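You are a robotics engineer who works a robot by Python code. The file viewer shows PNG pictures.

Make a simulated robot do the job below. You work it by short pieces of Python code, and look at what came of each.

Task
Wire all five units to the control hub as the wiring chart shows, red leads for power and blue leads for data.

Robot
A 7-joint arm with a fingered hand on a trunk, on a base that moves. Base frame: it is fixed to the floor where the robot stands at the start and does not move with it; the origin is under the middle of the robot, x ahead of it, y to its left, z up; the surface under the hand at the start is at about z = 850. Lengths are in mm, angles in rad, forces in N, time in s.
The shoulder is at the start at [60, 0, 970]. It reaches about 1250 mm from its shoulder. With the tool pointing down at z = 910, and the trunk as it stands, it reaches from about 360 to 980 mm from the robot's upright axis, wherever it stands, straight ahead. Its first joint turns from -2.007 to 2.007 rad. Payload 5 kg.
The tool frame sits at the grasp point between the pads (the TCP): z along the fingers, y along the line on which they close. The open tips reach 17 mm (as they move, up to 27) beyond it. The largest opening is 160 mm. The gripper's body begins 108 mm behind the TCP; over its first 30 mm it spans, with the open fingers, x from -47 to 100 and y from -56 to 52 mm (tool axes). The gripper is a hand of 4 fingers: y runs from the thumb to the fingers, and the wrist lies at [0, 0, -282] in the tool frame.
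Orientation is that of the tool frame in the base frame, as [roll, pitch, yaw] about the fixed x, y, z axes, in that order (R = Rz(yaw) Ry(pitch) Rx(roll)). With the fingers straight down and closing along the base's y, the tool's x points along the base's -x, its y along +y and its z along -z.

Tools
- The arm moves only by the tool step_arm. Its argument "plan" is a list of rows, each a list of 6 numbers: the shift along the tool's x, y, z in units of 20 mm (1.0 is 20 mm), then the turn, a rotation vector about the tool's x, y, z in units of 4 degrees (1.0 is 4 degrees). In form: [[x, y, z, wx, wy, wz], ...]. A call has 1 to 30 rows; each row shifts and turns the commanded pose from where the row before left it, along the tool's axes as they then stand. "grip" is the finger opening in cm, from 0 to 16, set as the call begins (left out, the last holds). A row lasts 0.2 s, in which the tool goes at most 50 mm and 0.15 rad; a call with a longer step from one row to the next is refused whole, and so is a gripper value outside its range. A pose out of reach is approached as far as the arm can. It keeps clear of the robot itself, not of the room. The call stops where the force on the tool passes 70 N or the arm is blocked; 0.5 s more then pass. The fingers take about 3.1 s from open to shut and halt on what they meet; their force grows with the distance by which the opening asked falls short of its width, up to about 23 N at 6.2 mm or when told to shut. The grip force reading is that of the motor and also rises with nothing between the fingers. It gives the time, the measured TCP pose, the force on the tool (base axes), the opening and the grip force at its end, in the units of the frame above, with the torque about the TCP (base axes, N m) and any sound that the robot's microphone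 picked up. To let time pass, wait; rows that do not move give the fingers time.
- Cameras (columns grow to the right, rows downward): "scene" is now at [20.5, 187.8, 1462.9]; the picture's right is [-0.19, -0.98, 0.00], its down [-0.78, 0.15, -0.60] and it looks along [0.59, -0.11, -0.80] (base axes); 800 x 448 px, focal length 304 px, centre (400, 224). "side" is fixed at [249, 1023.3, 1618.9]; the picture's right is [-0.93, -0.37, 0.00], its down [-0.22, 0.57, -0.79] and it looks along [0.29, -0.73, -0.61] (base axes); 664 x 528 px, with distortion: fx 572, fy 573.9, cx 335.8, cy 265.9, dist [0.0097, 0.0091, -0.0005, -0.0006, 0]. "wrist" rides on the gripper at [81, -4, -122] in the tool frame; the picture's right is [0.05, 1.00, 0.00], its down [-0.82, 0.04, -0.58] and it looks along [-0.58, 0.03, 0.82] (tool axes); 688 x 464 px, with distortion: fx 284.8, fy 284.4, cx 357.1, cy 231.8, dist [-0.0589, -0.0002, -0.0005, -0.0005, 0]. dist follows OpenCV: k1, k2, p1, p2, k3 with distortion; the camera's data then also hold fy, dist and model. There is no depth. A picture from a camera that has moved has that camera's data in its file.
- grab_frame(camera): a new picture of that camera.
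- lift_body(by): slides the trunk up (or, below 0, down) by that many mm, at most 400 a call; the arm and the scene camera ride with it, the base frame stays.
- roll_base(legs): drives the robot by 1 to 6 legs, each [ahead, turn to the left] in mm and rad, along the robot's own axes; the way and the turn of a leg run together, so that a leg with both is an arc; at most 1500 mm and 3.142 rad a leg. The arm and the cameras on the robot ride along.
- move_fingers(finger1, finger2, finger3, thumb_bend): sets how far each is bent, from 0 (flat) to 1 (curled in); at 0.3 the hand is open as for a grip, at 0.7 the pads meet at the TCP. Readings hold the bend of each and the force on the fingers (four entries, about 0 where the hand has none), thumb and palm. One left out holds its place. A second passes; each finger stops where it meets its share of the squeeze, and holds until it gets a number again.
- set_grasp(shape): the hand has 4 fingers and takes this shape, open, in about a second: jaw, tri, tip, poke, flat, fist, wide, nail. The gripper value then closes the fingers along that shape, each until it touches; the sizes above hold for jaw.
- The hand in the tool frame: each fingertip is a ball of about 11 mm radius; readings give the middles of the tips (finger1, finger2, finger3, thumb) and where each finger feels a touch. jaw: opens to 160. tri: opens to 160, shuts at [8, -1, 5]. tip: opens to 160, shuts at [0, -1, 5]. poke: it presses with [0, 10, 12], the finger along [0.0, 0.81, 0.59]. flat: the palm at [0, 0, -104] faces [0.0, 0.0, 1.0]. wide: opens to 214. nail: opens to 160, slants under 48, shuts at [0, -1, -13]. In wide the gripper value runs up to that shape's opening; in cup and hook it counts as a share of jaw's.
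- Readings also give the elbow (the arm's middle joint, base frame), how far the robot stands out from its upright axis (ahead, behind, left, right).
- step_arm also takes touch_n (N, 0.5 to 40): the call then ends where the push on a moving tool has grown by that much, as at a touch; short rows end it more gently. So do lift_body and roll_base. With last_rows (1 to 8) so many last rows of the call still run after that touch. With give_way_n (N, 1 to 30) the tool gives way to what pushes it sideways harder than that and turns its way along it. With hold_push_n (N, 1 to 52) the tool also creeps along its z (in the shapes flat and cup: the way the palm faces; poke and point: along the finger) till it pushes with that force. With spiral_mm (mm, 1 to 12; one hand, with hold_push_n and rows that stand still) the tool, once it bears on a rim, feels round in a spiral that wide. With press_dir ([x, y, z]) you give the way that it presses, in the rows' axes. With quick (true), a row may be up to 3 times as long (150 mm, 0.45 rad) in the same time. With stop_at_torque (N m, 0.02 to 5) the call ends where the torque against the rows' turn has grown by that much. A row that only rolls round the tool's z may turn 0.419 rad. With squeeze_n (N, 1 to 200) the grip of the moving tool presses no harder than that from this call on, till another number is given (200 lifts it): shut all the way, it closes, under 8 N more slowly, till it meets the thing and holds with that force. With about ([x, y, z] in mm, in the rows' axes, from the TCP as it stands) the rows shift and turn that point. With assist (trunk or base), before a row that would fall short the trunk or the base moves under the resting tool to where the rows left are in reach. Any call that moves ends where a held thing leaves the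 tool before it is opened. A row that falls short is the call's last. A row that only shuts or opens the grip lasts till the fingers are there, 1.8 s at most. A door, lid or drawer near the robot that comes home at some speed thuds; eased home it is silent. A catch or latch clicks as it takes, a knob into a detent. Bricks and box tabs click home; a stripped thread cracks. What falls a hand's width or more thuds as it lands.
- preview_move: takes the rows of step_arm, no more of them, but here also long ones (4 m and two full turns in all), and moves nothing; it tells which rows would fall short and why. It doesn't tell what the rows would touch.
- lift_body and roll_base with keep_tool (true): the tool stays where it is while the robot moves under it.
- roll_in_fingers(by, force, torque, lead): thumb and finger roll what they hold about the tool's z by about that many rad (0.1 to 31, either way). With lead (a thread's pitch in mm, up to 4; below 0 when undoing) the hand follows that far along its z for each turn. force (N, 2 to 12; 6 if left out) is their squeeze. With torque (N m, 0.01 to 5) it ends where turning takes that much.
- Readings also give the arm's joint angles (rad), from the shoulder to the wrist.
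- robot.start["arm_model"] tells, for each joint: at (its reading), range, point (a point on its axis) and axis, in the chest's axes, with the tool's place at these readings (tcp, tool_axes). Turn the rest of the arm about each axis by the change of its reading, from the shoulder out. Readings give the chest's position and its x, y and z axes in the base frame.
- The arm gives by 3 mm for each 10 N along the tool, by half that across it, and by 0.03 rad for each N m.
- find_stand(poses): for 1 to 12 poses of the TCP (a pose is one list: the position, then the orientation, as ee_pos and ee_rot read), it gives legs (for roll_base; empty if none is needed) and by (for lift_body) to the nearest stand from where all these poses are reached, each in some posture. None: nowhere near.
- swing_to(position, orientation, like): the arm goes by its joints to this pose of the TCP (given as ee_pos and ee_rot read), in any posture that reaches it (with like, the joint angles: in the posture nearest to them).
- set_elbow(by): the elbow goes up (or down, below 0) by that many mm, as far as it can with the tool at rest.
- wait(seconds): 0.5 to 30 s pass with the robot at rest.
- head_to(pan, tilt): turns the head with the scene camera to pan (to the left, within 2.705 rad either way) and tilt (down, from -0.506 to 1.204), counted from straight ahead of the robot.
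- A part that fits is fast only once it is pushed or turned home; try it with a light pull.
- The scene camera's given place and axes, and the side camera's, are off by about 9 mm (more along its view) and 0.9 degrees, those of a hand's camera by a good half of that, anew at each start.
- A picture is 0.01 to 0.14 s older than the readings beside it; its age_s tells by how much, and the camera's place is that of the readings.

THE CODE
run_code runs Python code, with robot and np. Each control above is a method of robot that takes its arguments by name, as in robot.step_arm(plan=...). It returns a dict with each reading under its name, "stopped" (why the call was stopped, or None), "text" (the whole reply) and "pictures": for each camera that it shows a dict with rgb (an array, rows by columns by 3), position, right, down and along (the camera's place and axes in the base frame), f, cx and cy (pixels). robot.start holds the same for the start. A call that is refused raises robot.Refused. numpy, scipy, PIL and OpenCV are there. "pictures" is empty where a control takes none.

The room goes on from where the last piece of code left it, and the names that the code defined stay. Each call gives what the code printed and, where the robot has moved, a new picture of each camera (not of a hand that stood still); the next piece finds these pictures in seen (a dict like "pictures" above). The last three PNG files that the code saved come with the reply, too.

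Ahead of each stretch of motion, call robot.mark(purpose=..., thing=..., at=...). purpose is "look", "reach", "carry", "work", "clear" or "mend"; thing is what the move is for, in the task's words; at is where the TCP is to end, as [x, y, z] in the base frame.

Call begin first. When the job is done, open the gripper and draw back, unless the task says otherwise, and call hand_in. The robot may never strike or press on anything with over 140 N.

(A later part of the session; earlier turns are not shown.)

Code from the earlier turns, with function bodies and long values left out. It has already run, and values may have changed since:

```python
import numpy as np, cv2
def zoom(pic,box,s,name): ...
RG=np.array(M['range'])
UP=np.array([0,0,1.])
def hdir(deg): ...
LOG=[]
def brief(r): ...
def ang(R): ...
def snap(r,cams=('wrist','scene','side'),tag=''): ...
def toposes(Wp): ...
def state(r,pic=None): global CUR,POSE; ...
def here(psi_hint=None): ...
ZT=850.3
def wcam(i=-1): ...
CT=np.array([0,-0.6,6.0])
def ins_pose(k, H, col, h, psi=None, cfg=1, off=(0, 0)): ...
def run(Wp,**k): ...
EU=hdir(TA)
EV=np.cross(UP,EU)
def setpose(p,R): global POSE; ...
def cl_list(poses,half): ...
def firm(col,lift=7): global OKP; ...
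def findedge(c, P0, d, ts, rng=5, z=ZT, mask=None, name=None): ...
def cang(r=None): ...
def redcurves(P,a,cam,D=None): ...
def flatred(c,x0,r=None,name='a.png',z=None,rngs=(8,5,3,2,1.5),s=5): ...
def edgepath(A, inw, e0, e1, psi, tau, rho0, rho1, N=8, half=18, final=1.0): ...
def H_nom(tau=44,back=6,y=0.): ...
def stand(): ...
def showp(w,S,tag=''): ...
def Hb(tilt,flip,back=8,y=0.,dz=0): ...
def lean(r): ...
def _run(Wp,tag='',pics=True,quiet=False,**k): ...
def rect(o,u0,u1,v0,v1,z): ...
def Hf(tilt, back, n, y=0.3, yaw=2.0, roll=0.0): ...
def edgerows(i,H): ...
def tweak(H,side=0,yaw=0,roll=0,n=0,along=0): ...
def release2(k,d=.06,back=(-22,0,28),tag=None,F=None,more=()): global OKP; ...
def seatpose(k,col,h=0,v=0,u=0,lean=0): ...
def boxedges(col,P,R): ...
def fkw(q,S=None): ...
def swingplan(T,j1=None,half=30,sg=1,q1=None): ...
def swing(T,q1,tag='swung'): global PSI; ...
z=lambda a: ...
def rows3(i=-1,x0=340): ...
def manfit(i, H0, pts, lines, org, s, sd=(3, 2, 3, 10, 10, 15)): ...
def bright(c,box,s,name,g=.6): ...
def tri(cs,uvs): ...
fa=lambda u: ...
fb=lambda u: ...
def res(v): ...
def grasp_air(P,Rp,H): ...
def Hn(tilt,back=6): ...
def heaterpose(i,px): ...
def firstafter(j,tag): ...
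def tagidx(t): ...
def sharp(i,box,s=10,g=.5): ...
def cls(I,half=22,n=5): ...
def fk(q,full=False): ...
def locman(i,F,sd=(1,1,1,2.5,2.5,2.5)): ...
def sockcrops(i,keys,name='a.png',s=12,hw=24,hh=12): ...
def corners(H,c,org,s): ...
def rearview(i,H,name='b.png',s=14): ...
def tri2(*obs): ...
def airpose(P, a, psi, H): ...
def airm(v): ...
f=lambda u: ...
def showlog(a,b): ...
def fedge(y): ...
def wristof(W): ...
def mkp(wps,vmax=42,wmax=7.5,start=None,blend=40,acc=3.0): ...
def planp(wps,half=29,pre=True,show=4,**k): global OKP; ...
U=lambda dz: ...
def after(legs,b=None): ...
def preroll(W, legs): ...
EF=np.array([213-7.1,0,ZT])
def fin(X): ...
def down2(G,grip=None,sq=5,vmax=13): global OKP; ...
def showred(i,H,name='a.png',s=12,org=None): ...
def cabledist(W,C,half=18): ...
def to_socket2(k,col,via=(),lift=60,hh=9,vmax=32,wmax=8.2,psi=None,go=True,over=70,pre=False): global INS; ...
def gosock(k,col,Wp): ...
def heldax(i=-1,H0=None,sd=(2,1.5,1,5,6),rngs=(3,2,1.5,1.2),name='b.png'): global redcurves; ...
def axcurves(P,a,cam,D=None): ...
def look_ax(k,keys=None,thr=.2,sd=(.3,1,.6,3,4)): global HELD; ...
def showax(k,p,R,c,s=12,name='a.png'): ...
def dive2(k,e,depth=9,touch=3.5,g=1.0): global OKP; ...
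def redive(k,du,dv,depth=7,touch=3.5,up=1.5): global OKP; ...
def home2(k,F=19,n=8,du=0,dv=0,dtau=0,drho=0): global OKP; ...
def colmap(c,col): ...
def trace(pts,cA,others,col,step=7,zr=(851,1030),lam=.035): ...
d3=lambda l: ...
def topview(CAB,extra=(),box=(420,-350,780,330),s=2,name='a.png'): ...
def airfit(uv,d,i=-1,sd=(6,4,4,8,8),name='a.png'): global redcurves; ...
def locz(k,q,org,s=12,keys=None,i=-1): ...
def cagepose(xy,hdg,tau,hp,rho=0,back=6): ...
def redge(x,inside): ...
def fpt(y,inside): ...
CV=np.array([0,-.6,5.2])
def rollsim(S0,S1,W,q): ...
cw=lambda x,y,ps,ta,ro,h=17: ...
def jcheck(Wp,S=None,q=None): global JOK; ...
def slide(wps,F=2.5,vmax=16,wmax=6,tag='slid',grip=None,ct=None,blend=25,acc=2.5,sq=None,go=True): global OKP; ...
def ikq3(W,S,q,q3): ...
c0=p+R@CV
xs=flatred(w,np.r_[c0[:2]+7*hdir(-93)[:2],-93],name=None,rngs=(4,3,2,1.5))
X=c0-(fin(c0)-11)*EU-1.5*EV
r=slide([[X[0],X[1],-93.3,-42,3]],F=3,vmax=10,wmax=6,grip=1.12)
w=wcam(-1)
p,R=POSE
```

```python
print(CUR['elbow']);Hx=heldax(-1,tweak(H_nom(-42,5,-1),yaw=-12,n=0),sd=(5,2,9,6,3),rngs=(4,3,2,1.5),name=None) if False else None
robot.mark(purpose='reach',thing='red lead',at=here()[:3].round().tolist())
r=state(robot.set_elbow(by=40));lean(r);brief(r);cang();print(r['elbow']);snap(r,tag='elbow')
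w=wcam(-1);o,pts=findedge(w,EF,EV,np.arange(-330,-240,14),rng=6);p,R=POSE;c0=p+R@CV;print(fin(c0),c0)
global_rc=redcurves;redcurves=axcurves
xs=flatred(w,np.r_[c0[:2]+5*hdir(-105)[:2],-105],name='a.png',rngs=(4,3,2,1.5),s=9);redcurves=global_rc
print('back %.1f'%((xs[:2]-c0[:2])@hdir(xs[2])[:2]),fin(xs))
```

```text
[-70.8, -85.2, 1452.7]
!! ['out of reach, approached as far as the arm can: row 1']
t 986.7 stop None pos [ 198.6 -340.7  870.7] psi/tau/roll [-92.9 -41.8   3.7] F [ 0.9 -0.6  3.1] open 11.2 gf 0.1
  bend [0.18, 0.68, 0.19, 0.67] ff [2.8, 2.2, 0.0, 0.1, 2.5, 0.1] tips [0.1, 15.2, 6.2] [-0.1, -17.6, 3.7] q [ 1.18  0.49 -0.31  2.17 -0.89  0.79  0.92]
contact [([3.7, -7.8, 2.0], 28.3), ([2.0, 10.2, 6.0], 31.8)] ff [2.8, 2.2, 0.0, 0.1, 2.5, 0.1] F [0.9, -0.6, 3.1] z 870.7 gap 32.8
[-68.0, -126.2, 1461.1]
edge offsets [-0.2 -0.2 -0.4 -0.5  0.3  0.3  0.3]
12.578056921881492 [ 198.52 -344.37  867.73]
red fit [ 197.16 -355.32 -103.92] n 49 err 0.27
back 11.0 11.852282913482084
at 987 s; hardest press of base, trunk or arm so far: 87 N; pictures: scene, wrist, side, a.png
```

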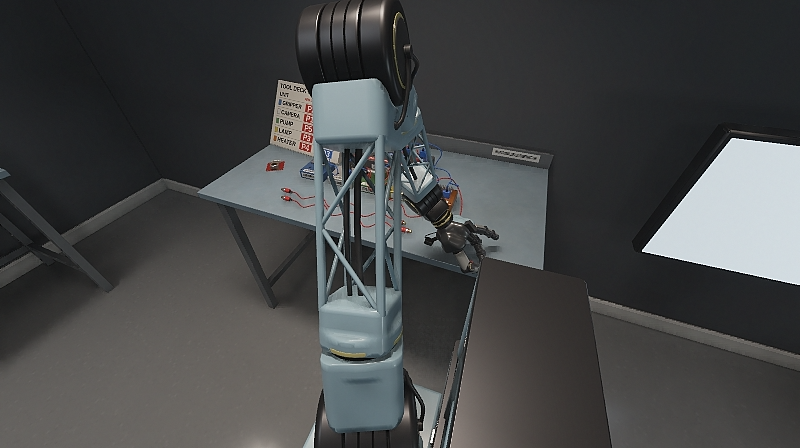

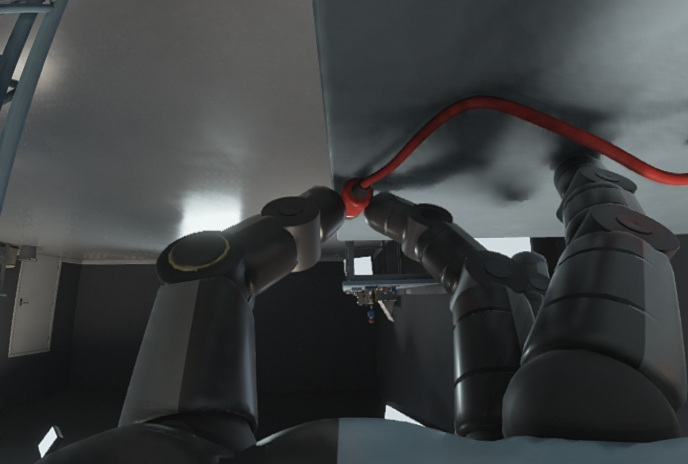

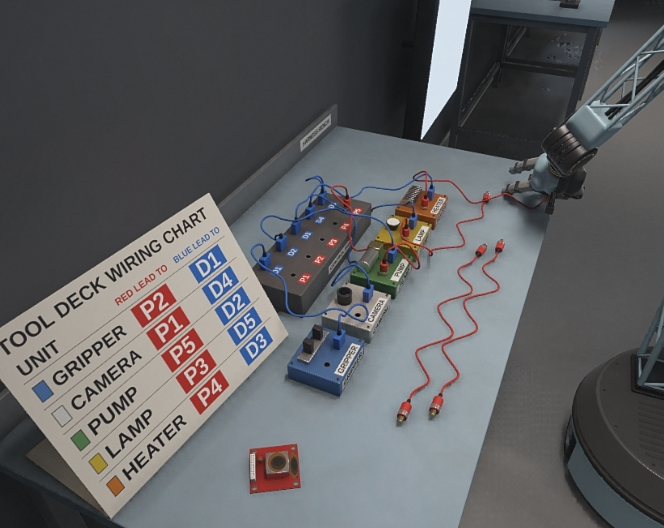

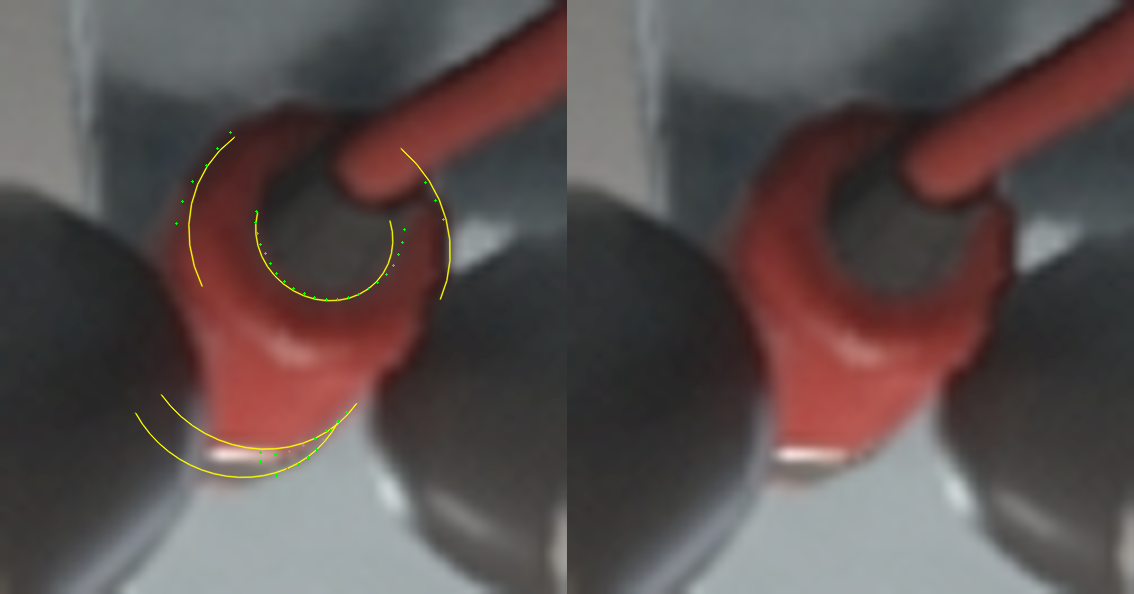

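```python
p,R=POSE;c0=p+R@CT
A=np.r_[c0[:2],ZT+7.9]+3*hdir(-100);A+=(13-fin(A))*EU
Ew=edgepath(A,EU,13,5,-97,-42,3.7,26,N=9);b=here();print(Ew[0]-b)
Ew[1]=.45*b+.55*Ew[1]+[0,0,0,0,0,1];Ew[2]=.15*b+.85*Ew[2]+[0,0,0,0,0,1]
Wp=np.vstack([b,Ew[1:]]);jcheck(Wp);OKP=JOK
r=run(Wp,tag='edge',grip=1.43,squeeze_n=4);cang();zoom(LOG[-1]['wrist'],(300,160,420,260),7,'a.png')
```

```text
final offset 1.0
[ 0.56 -3.71 -5.36 -3.89 -0.19  0.04]
q1 1.09..1.18 q2 0.48..0.50 q3 -0.39..-0.31 q4max 2.35 q5 -1.36..-0.89 |q6|min 0.67 q7 0.91..1.70 err 0.000 chest -0.19 end [ 1.09  0.48 -0.36  2.35 -1.36  0.68  1.7 ] 
t 989.1 stop None pos [ 188.8 -343.8  861.2] psi/tau/roll [-97.2 -42.1  25.6] F [0.6 0.5 1. ] open 15.4 gf 3.3
  bend [0.15, 0.66, 0.16, 0.66] ff [0.1, 2.5, 0.0, 0.0, 1.7, 0.1] tips [-0.2, 17.9, 6.2] [0.5, -18.2, 4.1] q [ 1.06  0.49 -0.39  2.34 -1.33  0.67  1.68]
  miss [-0.84  0.59 -2.37 -0.12 -0.15 -0.54] []
contact [([2.2, -7.7, 0.0], 15.9), ([-2.5, 10.1, -0.2], 13.9)] ff [0.1, 2.5, 0.0, 0.0, 1.7, 0.1] F [0.6, 0.5, 1.0] z 861.2 gap 36.1
at 989 s; hardest press of base, trunk or arm so far: 87 N; pictures: scene, wrist, side, a.png
```

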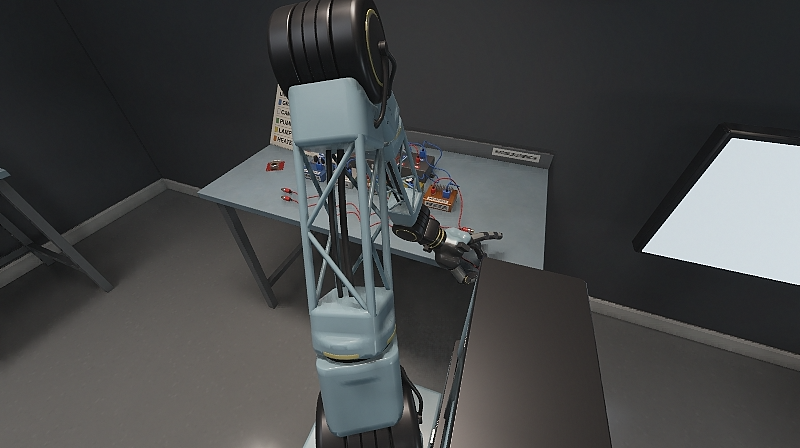

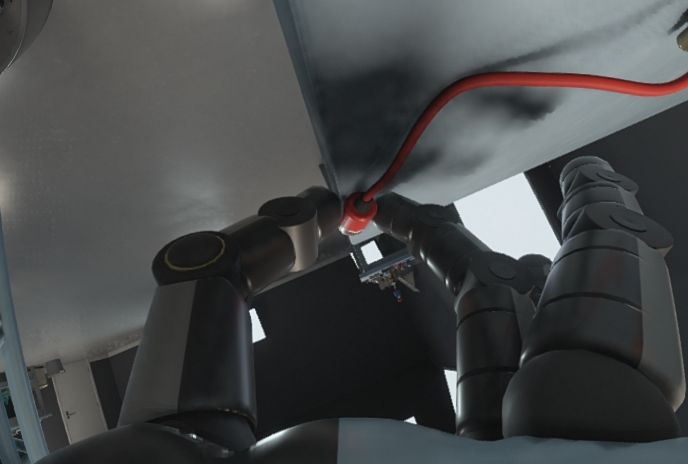

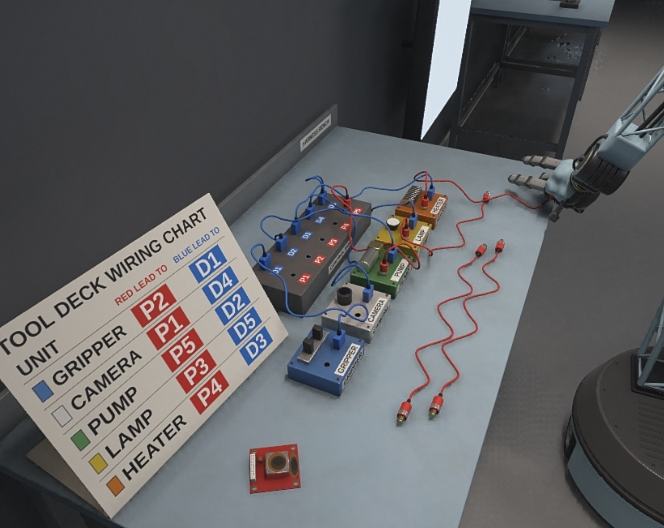

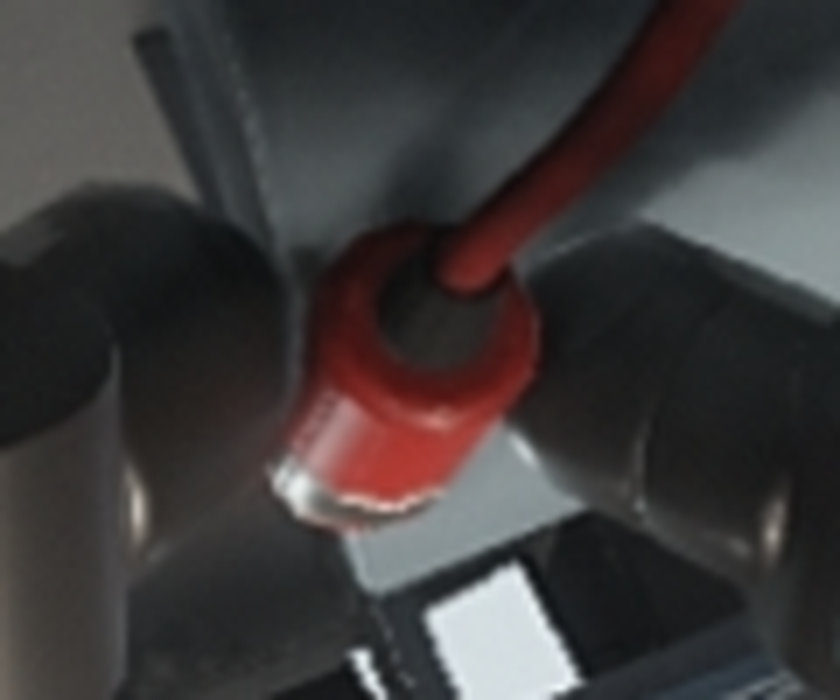

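```python
robot.mark(purpose='carry',thing='red lead',at=(here()[:3]+[0,0,10]).round().tolist())
r=firm('R',10);lean(r);cang()
HELD=heldax(-1,tweak(H_nom(-38,5,-1),yaw=-7),sd=(3,2,2,8,8),rngs=(4,3,2,1.5,1.2),name='a.png')
zoom(LOG[292]['side'] if False else seen['side'],(290,160,420,270),9,'b.png')
```

```text
t 991.8 stop None pos [ 190.3 -342.8  871.5] psi/tau/roll [-97.  -42.1  25.6] F [ 0.33  0.1  -0.05] open 130.8 gf 8.1
  bend [0.02, 0.67, 0.04, 0.67] ff [0.0, 8.1, 0.1, 0.1, 8.1, 0.0] tips [-0.8, 17.3, 6.3] [-0.1, -18.1, 2.8] q [ 1.06  0.47 -0.39  2.34 -1.31  0.68  1.65]
[None, [1.3, 9.0, 4.8], None, [-1.0, -8.2, 4.2]]
contact [([2.1, -8.3, -1.5], 17.3), ([-0.9, 9.9, 1.4], 9.5)] ff [0.0, 8.1, 0.1, 0.1, 8.1, 0.0] F [0.8, -1.0, -0.5] z 871.5 gap 35.4
red fit [ 0.5  -0.51 -0.73  2.66  4.06] n 76 err 0.29
held [-4.95 -0.75  7.54] tilt 33.9 yaw -9.6 tips [array([ -7.1, -17.1,   1.3]), array([-3.7, 18.2, -1.2])]
origin [330 185]
at 992 s; hardest press of base, trunk or arm so far: 87 N; pictures: scene, wrist, side, a.png, b.png
```

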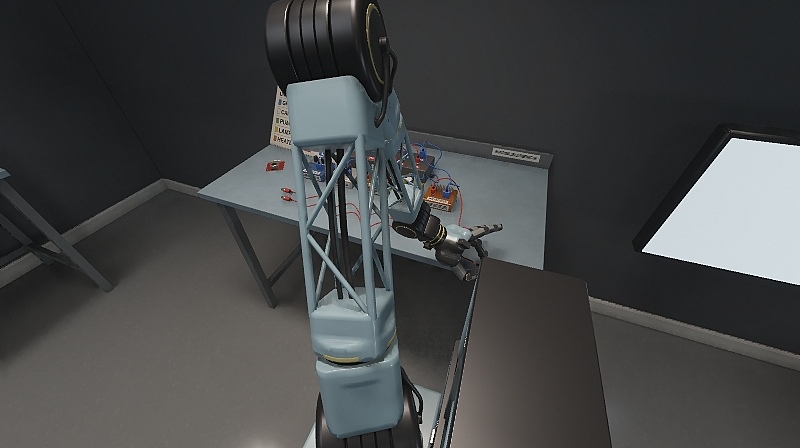

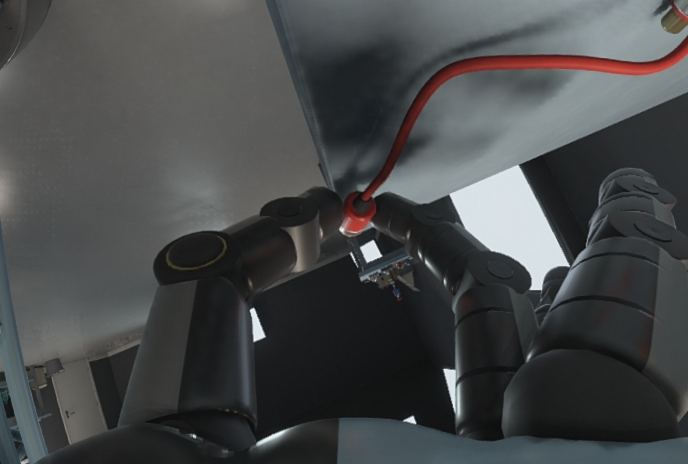

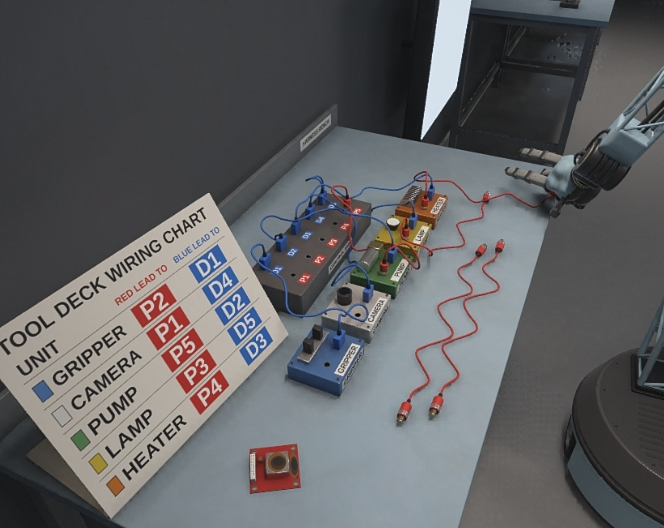

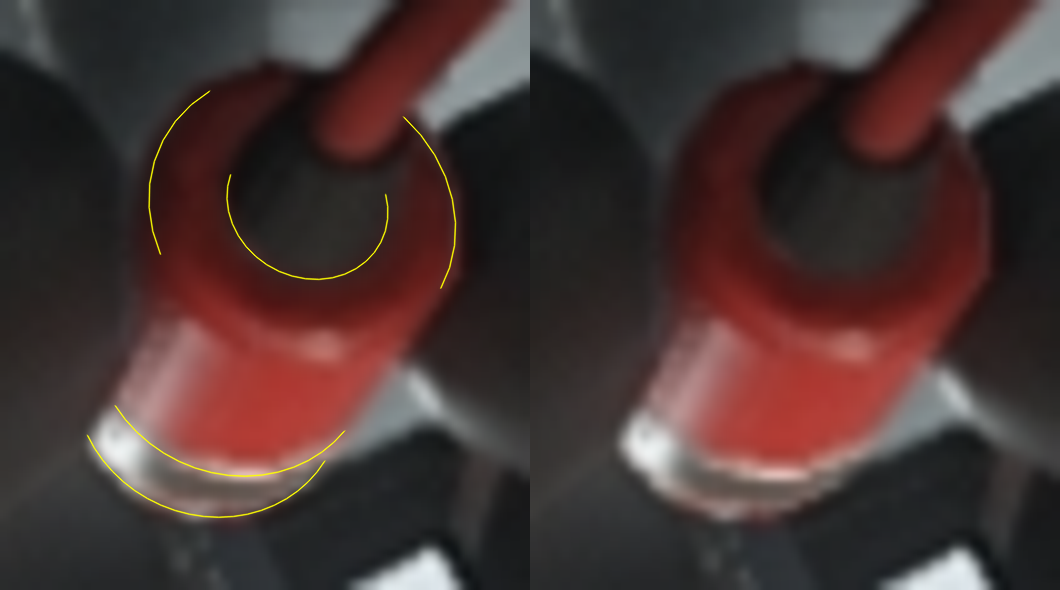

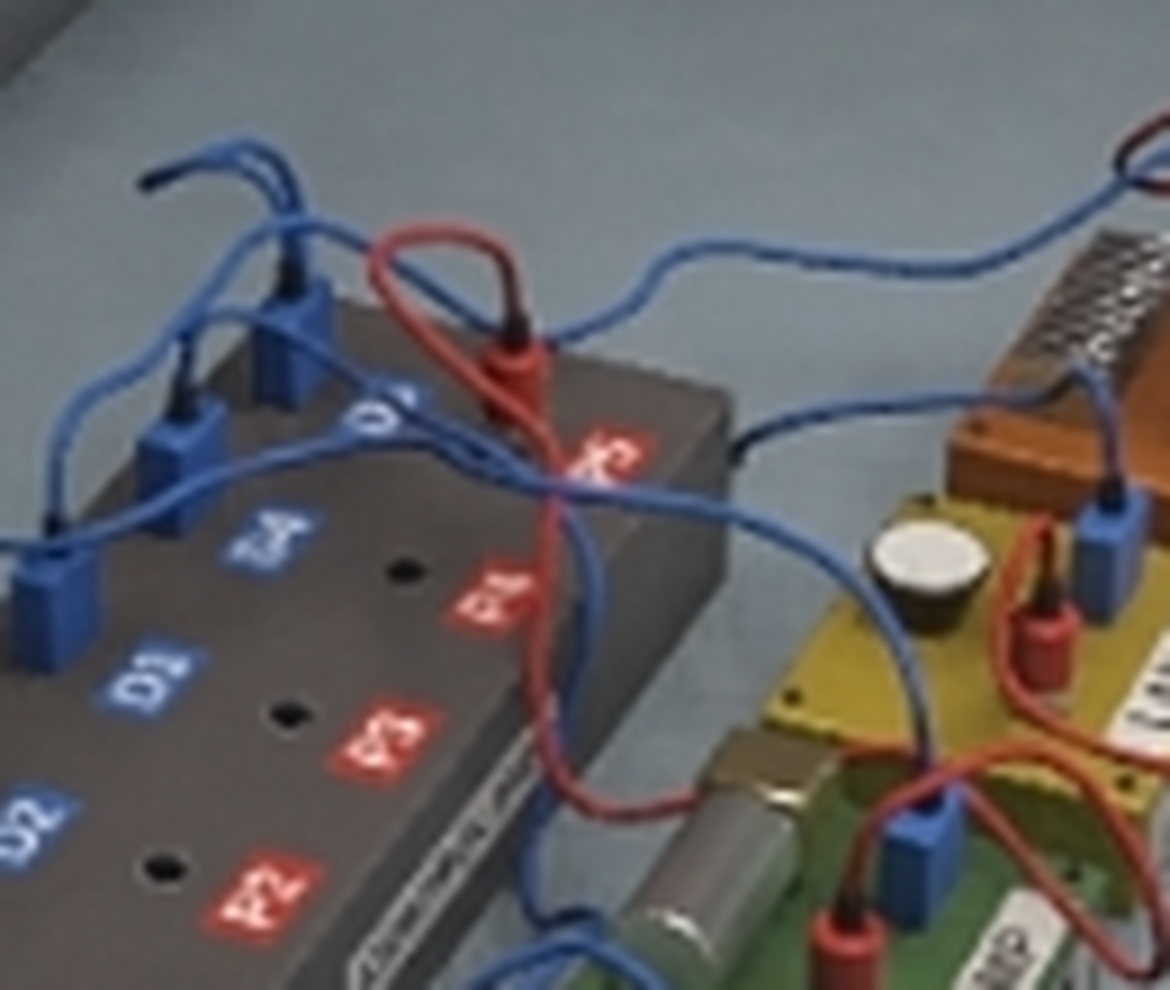

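```python
r=state(robot.move_fingers(finger2=.8,thumb_bend=.8));cang();snap(r,tag='firm')
HELD=heldax(-1,HELD,sd=(3,2,2,8,8),rngs=(3,2,1.5,1.2),name=None)
tg=[(i,LOG[i].get('tag')) for i in range(len(LOG))][-22:];print(tg)
iS=[i for i,t in tg if t=='clear P5'] or [i for i in range(len(LOG)) if LOG[i].get('tag')=='clear P5'];iS=iS[-1]
iR=[i for i,t in tg if t=='rolled'][0];zoom(LOG[iR]['scene'],(280,115,400,195),10,'a.png');print(iS,iR)
```

```text
contact [([0.9, -6.1, -1.7], 17.5), ([-0.3, 10.4, 3.3], 17.7)] ff [0.0, 12.8, 0.1, 0.0, 12.6, 0.0] F [1.0, 0.0, -0.2] z 871.5 gap 33.6
red fit [-0.18 -1.17 -0.87  0.25 -1.83] n 34 err 0.38
held [-5.4   0.41  6.99] tilt 35.7 yaw -9.9 tips [array([ -7.8, -19.7,   3.1]), array([-5.6, 14. , -2.9])]
[(302, 'in P5'), (303, 'home P5'), (304, 'home P5'), (305, 'clear P5'), (306, 'over R5a'), (307, 'over R5a'), (308, 'down'), (309, 'slid'), (310, 'rolled'), (311, 'slid'), (312, 'over R5a'), (313, 'down'), (314, 'caged'), (315, 'slid'), (316, 'slid'), (317, 'slid'), (318, 'rolled'), (319, 'slid'), (320, 'elbow'), (321, 'edge'), (322, 'firm'), (323, 'firm')]
305 310
at 993 s; hardest press of base, trunk or arm so far: 87 N; pictures: scene, wrist, side, a.png
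```

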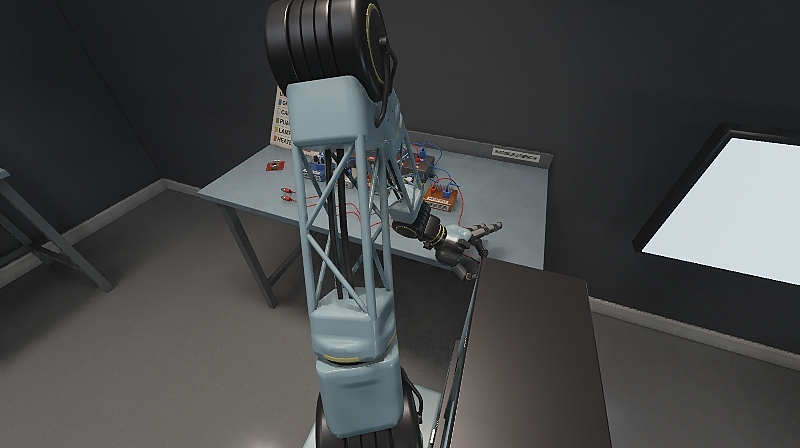

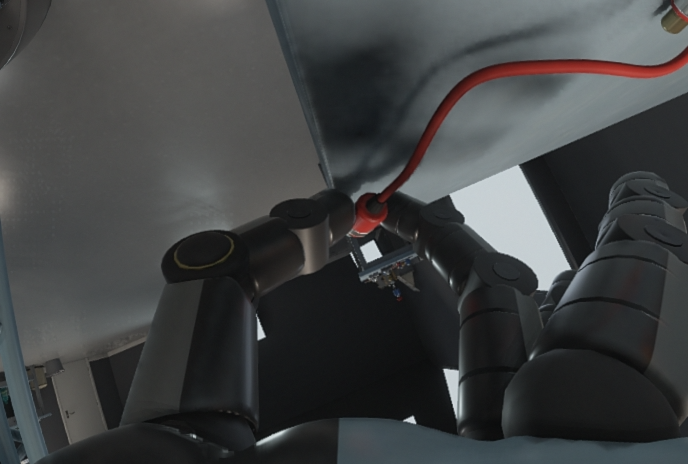

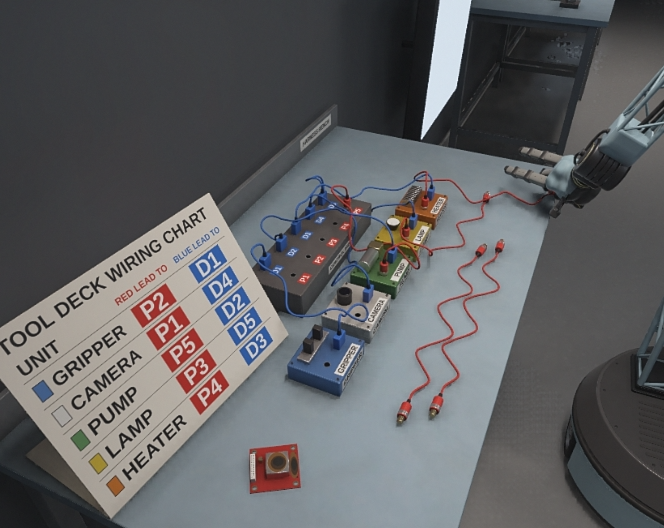

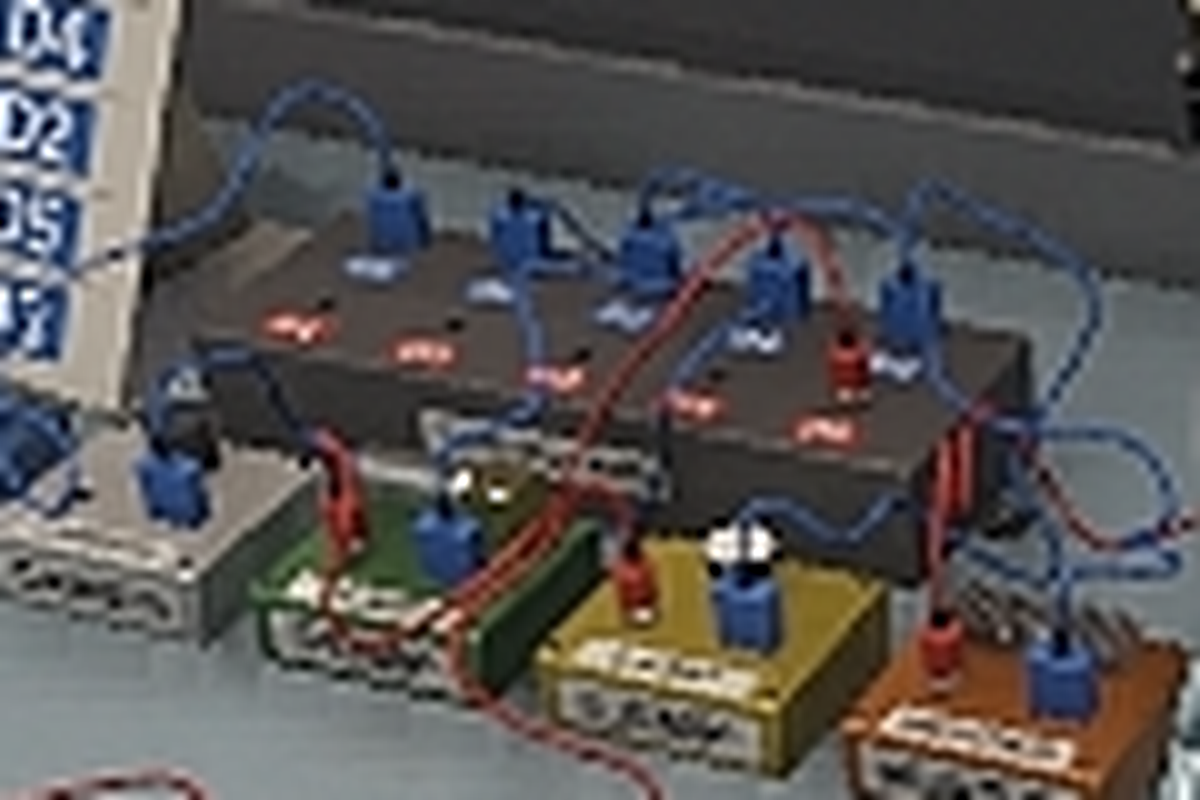

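```python
print(CUR['fingertips'],CUR['bend'])
H0=tweak(H_nom(-36,5,0),yaw=-15,side=4.5)
HELD=heldax(-1,H0,sd=(3,3,2,8,8),rngs=(4,3,2,1.5,1.2),name='a.png')
```

```text
[[29.9, 125.5, -17.6], [-0.1, 21.2, 7.0], [-30.0, 125.8, -16.9], [-0.7, -12.4, 0.0]] [0.0, 0.64, 0.0, 0.68]
red fit [-0.82  0.23 -1.38 -0.22  1.62] n 68 err 0.31
held [-4.18  4.52  6.23] tilt 34.3 yaw -14.8 tips [array([ -7.1, -15.4,   2.9]), array([-1.9, 18. , -3.2])]
origin [337 186]
at 993 s; hardest press of base, trunk or arm so far: 87 N; pictures: a.png
```

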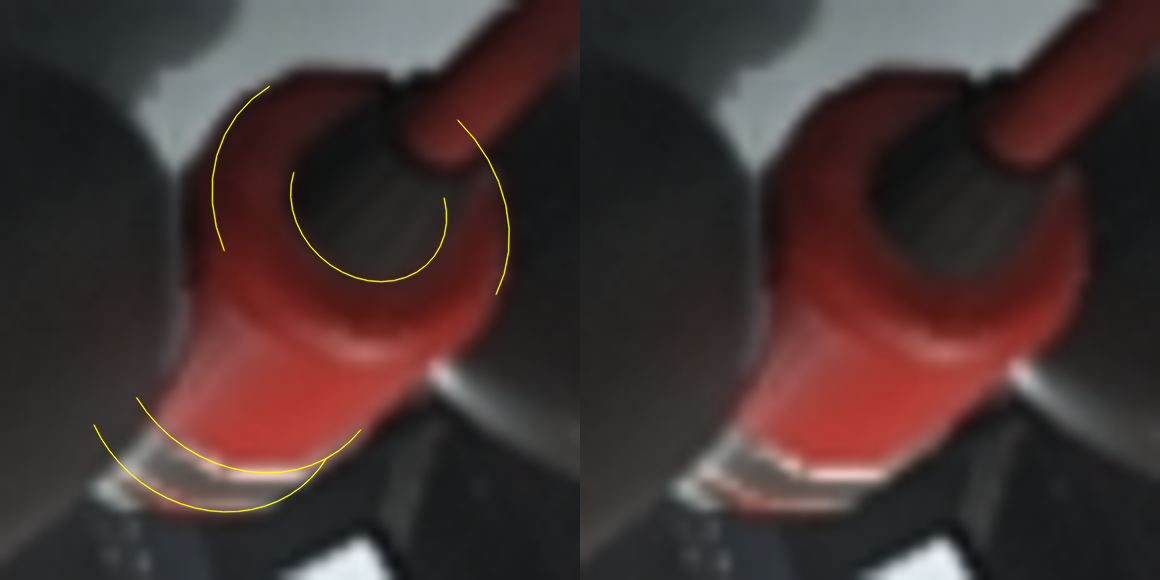

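```python
b=here();Wp=mkp([b+np.r_[55*EU+15*EV+25*UP,0,0,0]],vmax=9,acc=2.5);jcheck(Wp);print(len(Wp));OKP=True
r=run(Wp,pics=False,grip=0,squeeze_n=200);cang()
if r['finger forces'][1]<16: r=state(robot.step_arm(plan=[[0]*6]*2,grip=0));cang()
r=state(robot.move_fingers(finger1=0,finger3=0));brief(r);cang();snap(r,tag='firm')
HELD=heldax(-1,tweak(H_nom(-35,5,-1),yaw=-9),sd=(3,3,2,8,8),rngs=(4,3,2,1.5,1.2),name='a.png')
```

```text
q1 1.09..1.12 q2 0.46..0.47 q3 -0.36..-0.33 q4max 2.34 q5 -1.32..-1.19 |q6|min 0.69 q7 1.47..1.65 err 0.000 chest -0.20 end [ 1.12  0.47 -0.33  2.2  -1.19  0.74  1.47] 
10
t 994.9 stop None pos [ 243.9 -331.9  895.2] psi/tau/roll [-97.2 -42.1  25.6] F [-0.3 -0.6 -0.4] open 13.8 gf 10.8
  bend [0.28, 0.66, 0.27, 0.68] ff [0.0, 8.6, 0.0, 0.0, 8.6, 0.1] tips [0.4, 18.7, 6.3] [0.0, -14.6, 2.8] q [ 1.1   0.48 -0.35  2.2  -1.19  0.73  1.48]
  miss [-1.02  0.58 -0.85  0.   -0.08 -0.11] []
contact [([0.7, -7.2, -1.0], 9.6), ([-0.9, 9.8, 1.0], 7.8)] ff [0.0, 8.6, 0.0, 0.0, 8.6, 0.1] F [-0.3, -0.6, -0.4] z 895.2 gap 33.3
contact [([0.9, -6.2, -1.4], 15.0), ([-1.0, 9.5, 0.9], 8.1)] ff [0.0, 8.6, 0.1, 0.0, 8.5, 0.0] F [-0.5, -0.7, 0.8] z 896.7 gap 33.3
t 996.3 stop None pos [ 244.4 -332.   896.6] psi/tau/roll [-97.  -42.1  25.6] F [ 0.15 -0.03 -0.14] open 122.8 gf 7.0
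  bend [0.07, 0.65, 0.04, 0.68] ff [0.0, 7.8, 0.0, 0.0, 7.7, 0.0] tips [0.6, 19.7, 7.3] [1.1, -14.2, 2.8] q [ 1.1   0.47 -0.35  2.2  -1.19  0.73  1.48]
contact [([0.5, -7.7, -1.6], 12.3), ([-2.1, 9.5, 1.0], 13.8)] ff [0.0, 7.8, 0.0, 0.0, 7.7, 0.0] F [0.2, 0.0, -0.5] z 896.6 gap 33.9
red fit [ 1.21 -1.02 -0.71 -8.74  0.21] n 47 err 0.34
held [-5.62  0.49  8.05] tilt 34.8 yaw -0.3 tips [array([ -5.6, -19.2,   2.9]), array([-8.4, 14.7, -0.5])]
origin [334 187]
at 996 s; hardest press of base, trunk or arm so far: 87 N; pictures: scene, wrist, side, a.png
```

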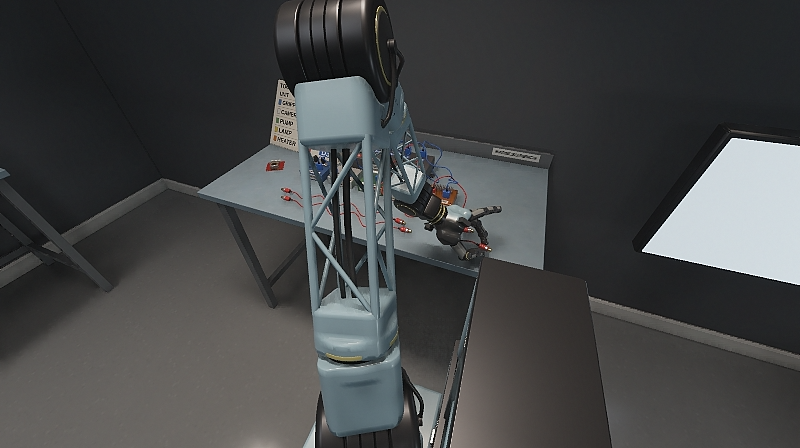

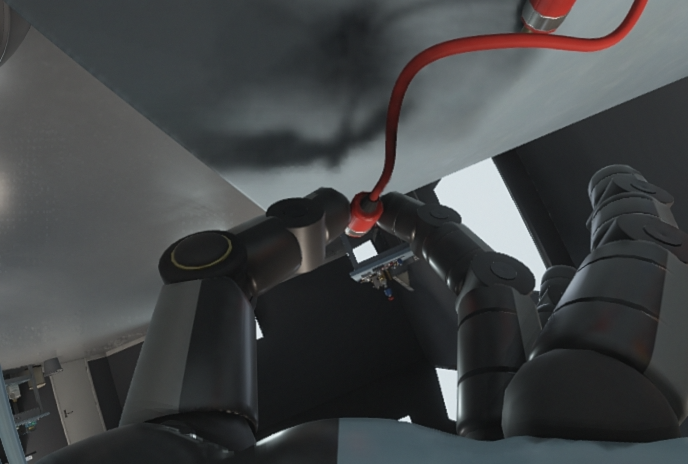

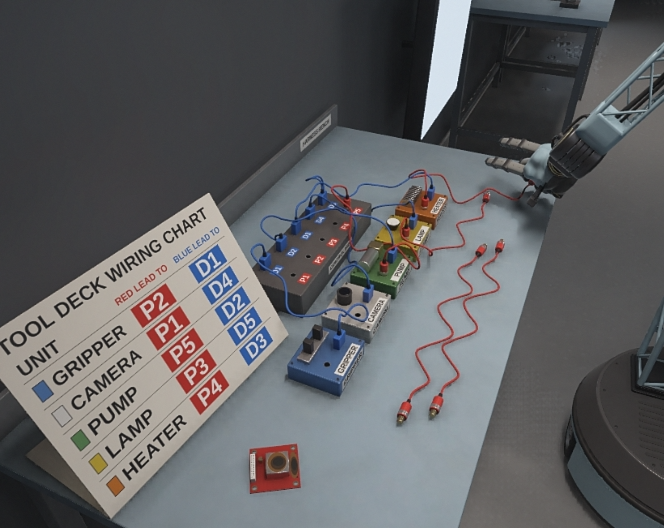

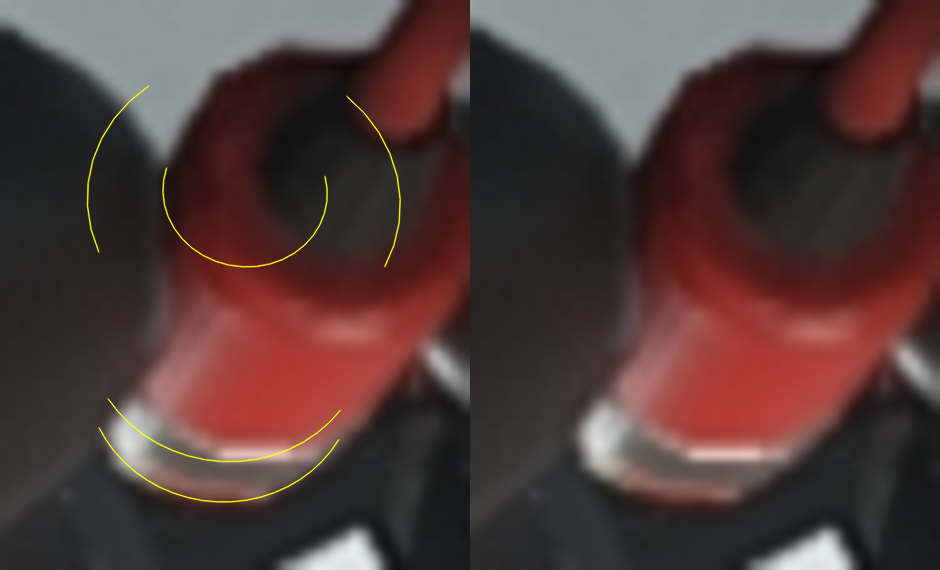

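```python
r=state(robot.move_fingers(finger2=.8));print(r['fingertips'][1],r['fingertips'][3],r['bend']);cang();snap(r,cams=('wrist',),tag='firm')
m=(r['fingertips'][1][1]+r['fingertips'][3][1])/2
HELD=heldax(-1,tweak(H_nom(-34.5,5,m),yaw=-9.6-1.55*(m+.4)),sd=(3,3,2,8,8),rngs=(4,3,2,1.5,1.2),name='a.png')
```

```text
[0.6, 19.7, 7.3] [1.1, -14.2, 2.8] [0.01, 0.65, 0.0, 0.68]
contact [([-0.4, -7.6, -2.1], 15.7), ([-2.9, 9.7, 1.2], 17.9)] ff [0.0, 7.8, 0.0, 0.0, 7.8, 0.0] F [0.3, -0.1, -1.4] z 896.6 gap 33.9
red fit [ 1.77  0.   -0.21 -2.75  1.59] n 70 err 0.29
held [-5.55  2.52  8.45] tilt 32.9 yaw -11.7 tips [array([ -9.2, -15.6,   2.4]), array([-5.1, 18.1, -1.1])]
origin [335 185]
at 997 s; hardest press of base, trunk or arm so far: 87 N; pictures: scene, wrist, side, a.png
```

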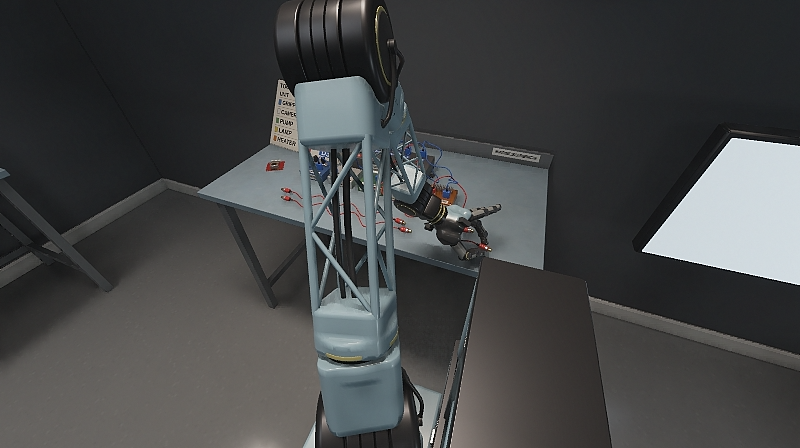

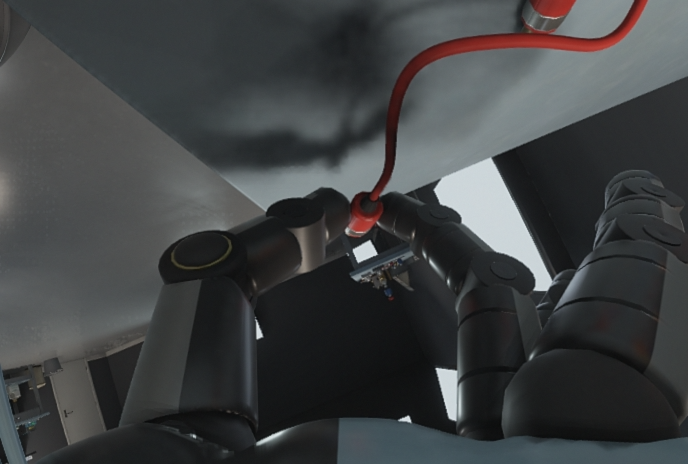

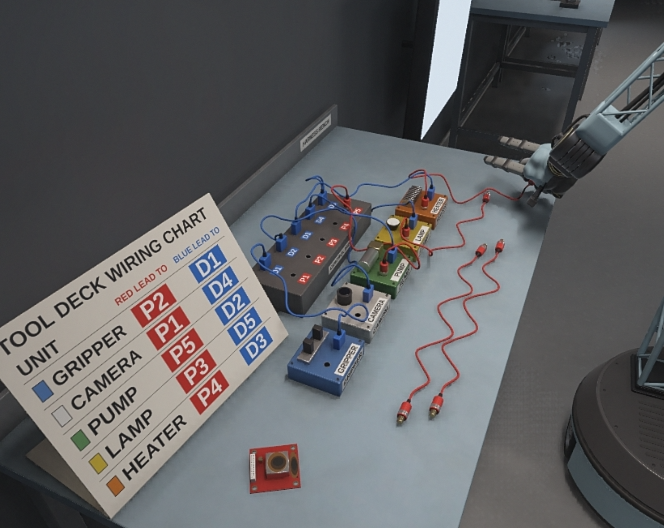

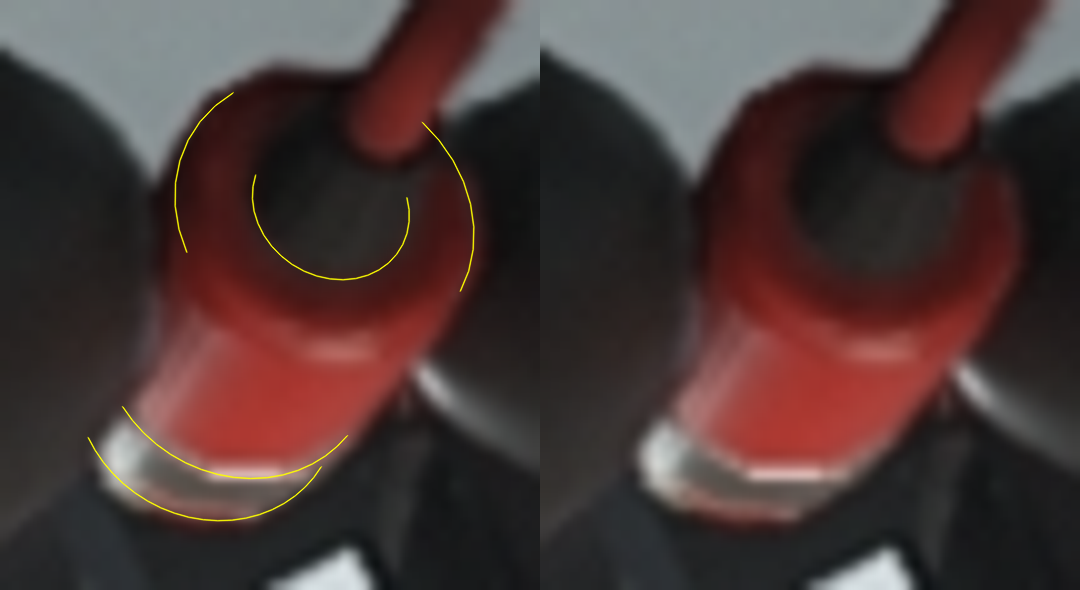

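```python
for ps in(-15,-25,-35):
    I4=ins_pose('P4',HELD,'R',-9.8,psi=ps);print(ps,np.round(I4,1),cl_list(toposes([I4]),17)[:4])
    for yb,dz in((40,0),(120,0),(120,-150)):
        S=np.array([-325,yb,1042+dz,1.564]);o=[]
        for qi in([1.6,.8,0,1.4,-.6,.3,2.6],[1.6,.8,0,1.4,2.0,-.3,0]):
            RG[6]=[-9,9];RG[4]=[-2.86,2.86];q,e_=ikq3(I4,S,qi,0.);o.append(np.round(q,2))
        RG[6]=[-3,3];RG[4]=[-2.52,2.52];print('   ',yb,dz,*o)
```

```text
-15 [ 634.4   44.8  933.9 -195.    57.1   11.7] [(np.float64(2.4), 'hub', 'nail'), (np.float64(26.3), 'plug P5', 'f2'), (np.float64(30.4), 'feat p', 'body'), (np.float64(36.1), 'plug D4', 'nail')]
    40 0 [ 1.52  0.77  0.    1.57  1.18 -0.4   0.42] [ 1.52  0.77  0.    1.57  1.18 -0.4   0.42]
    120 0 [ 1.62  0.77  0.    1.57  1.02 -0.33  0.52] [ 1.62  0.77  0.    1.57  1.02 -0.33  0.52]
    120 -150 [ 1.62  0.61  0.    1.49 -1.37  0.29  2.87] [ 1.62  0.61  0.    1.49  1.77 -0.29 -0.27]
-25 [ 635.3   45.2  933.9 -205.    57.1   11.7] [(np.float64(2.4), 'hub', 'nail'), (np.float64(30.5), 'feat p', 'body'), (np.float64(30.9), 'plug P5', 'f2'), (np.float64(32.3), 'plug D4', 'nail')]
    40 0 [ 1.47  0.8   0.    1.49 -1.66  0.55  3.4 ] [ 1.47  0.8   0.    1.49  1.48 -0.55  0.26]
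    120 0 [ 1.57  0.8   0.    1.51 -1.76  0.47  3.43] [ 1.57  0.8   0.    1.51  1.38 -0.47  0.29]
    120 -150 [ 1.57  0.64  0.    1.43 -1.3   0.48  2.92] [ 1.57  0.64  0.    1.43  1.84 -0.48 -0.22]
-35 [ 636.3   45.4  933.9 -215.    57.1   11.7] [(np.float64(2.4), 'hub', 'nail'), (np.float64(29.2), 'head', 'f3'), (np.float64(29.5), 'plug D4', 'nail'), (np.float64(34.7), 'plug P5', 'f2')]
    40 0 [ 1.43  0.85  0.    1.39 -1.45  0.72  3.31] [ 1.43  0.85  0.    1.39  1.69 -0.72  0.17]
    120 0 [ 1.53  0.84  0.    1.41 -1.52  0.64  3.32] [ 1.53  0.84  0.    1.41  1.62 -0.64  0.18]
    120 -150 [ 1.53  0.69  0.    1.33 -1.23  0.68  2.95] [ 1.53  0.69  0.    1.33  1.91 -0.68 -0.19]
at 997 s; hardest press of base, trunk or arm so far: 87 N; pictures: none, as the robot has not moved
```

```python
legs=[[330,0]];INS=ins_pose('P4',HELD,'R',9,psi=-27);INS[3]=(INS[3]%360)-360;Hv=INS+U(105);T=preroll(Hv,legs);print(T)
S=stand();qT,e_=ikq3(T,S,[1.5,.7,0,1.4,1.5,-.5,.2],0.);print(np.round(qT,2),e_)
L1=here()+np.r_[60,10,95,0,0,-8];Wl=mkp([L1],vmax=28);Q=jcheck(Wl)
ps=[fkw(Q[-1]+(qT-Q[-1])*f) for f in np.linspace(0,1,17)];print([np.round(a[0]).astype(int).tolist() for a in ps[::2]],cl_list(ps,18)[:4]);print([np.round(ang(a[1])).tolist() for a in ps[::2]])
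```

```text
[ 633.29 -284.77 1057.68 -207.     57.12   11.73]
[ 1.48  0.67  0.    1.43  1.8  -0.58 -0.1 ] 6.15136224102085e-05
q1 1.10..1.20 q2 0.42..0.47 q3 -0.35..-0.26 q4max 2.21 q5 -1.19..-0.88 |q6|min 0.73 q7 0.96..1.48 err 0.000 chest -0.14 end [ 1.2   0.42 -0.26  1.94 -0.88  0.95  0.96] 
[[304, -322, 992], [341, -246, 944], [399, -171, 932], [471, -117, 952], [545, -98, 993], [606, -117, 1038], [644, -167, 1070], [653, -230, 1078], [633, -285, 1058]] [(np.float64(15.5), 'plug hP', 'nail'), (np.float64(23.6), 'plug hD', 'f2'), (np.float64(30.5), 'unit h', 'nail'), (np.float64(40.2), 'feat h', 'f2')]
[[-97.0, -42.0, 18.0], [-104.0, -22.0, 18.0], [-113.0, -2.0, 21.0], [-124.0, 18.0, 24.0], [-139.0, 35.0, 26.0], [-157.0, 50.0, 25.0], [-175.0, 60.0, 21.0], [168.0, 62.0, 16.0], [153.0, 57.0, 12.0]]
at 997 s; hardest press of base, trunk or arm so far: 87 N; pictures: none, as the robot has not moved
```

```python
for L2 in(np.r_[470,-335,1085,-165,28,6],np.r_[480,-340,1075,-180,35,5]):
    Wl=mkp([here()+np.r_[30,0,70,0,0,-4],L2],vmax=32,wmax=8);Q=jcheck(Wl);print(len(Wl))
    ps=[fkw(Q[-1]+(qT-Q[-1])*f) for f in np.linspace(0,1,17)];print([np.round(a[0]).astype(int).tolist() for a in ps[::2]],cl_list(ps,18)[:2]);print([np.round(ang(a[1])).tolist() for a in ps[::2]])
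```

```text
q1 1.10..1.73 q2 0.36..0.47 q3 -0.35..-0.04 q4max 2.21 q5 -1.19..0.23 |q6|min 0.67 q7 0.94..1.48 err 0.000 chest 0.06 end [ 1.73  0.4  -0.04  1.59  0.23  0.67  0.94] 
16
[[470, -335, 1085], [527, -297, 1099], [575, -272, 1115], [614, -259, 1130], [643, -258, 1138], [659, -264, 1135], [664, -274, 1121], [655, -282, 1094], [633, -285, 1058]] [(np.float64(165.1), 'feat h', 'body'), (np.float64(166.8), 'plug hD', 'body')]
[[-165.0, 28.0, 6.0], [-165.0, 38.0, 5.0], [-167.0, 48.0, 6.0], [-171.0, 55.0, 6.0], [-177.0, 61.0, 6.0], [175.0, 64.0, 7.0], [167.0, 64.0, 8.0], [160.0, 62.0, 9.0], [153.0, 57.0, 12.0]]
q1 1.10..1.66 q2 0.36..0.47 q3 -0.35..-0.09 q4max 2.21 q5 -1.19..0.13 |q6|min 0.46 q7 1.14..1.48 err 0.000 chest 0.03 end [ 1.66  0.38 -0.09  1.69  0.13  0.46  1.28] 
18
[[480, -340, 1075], [530, -305, 1090], [574, -282, 1107], [609, -270, 1122], [634, -268, 1131], [650, -273, 1129], [655, -280, 1117], [649, -285, 1092], [633, -285, 1058]] [(np.float64(165.1), 'feat h', 'body'), (np.float64(166.8), 'plug hD', 'body')]
[[180.0, 35.0, 5.0], [-178.0, 43.0, 3.0], [-178.0, 51.0, 2.0], [180.0, 58.0, 3.0], [175.0, 63.0, 4.0], [170.0, 65.0, 5.0], [164.0, 65.0, 6.0], [158.0, 62.0, 9.0], [153.0, 57.0, 12.0]]
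at 997 s; hardest press of base, trunk or arm so far: 87 N; pictures: none, as the robot has not moved
```

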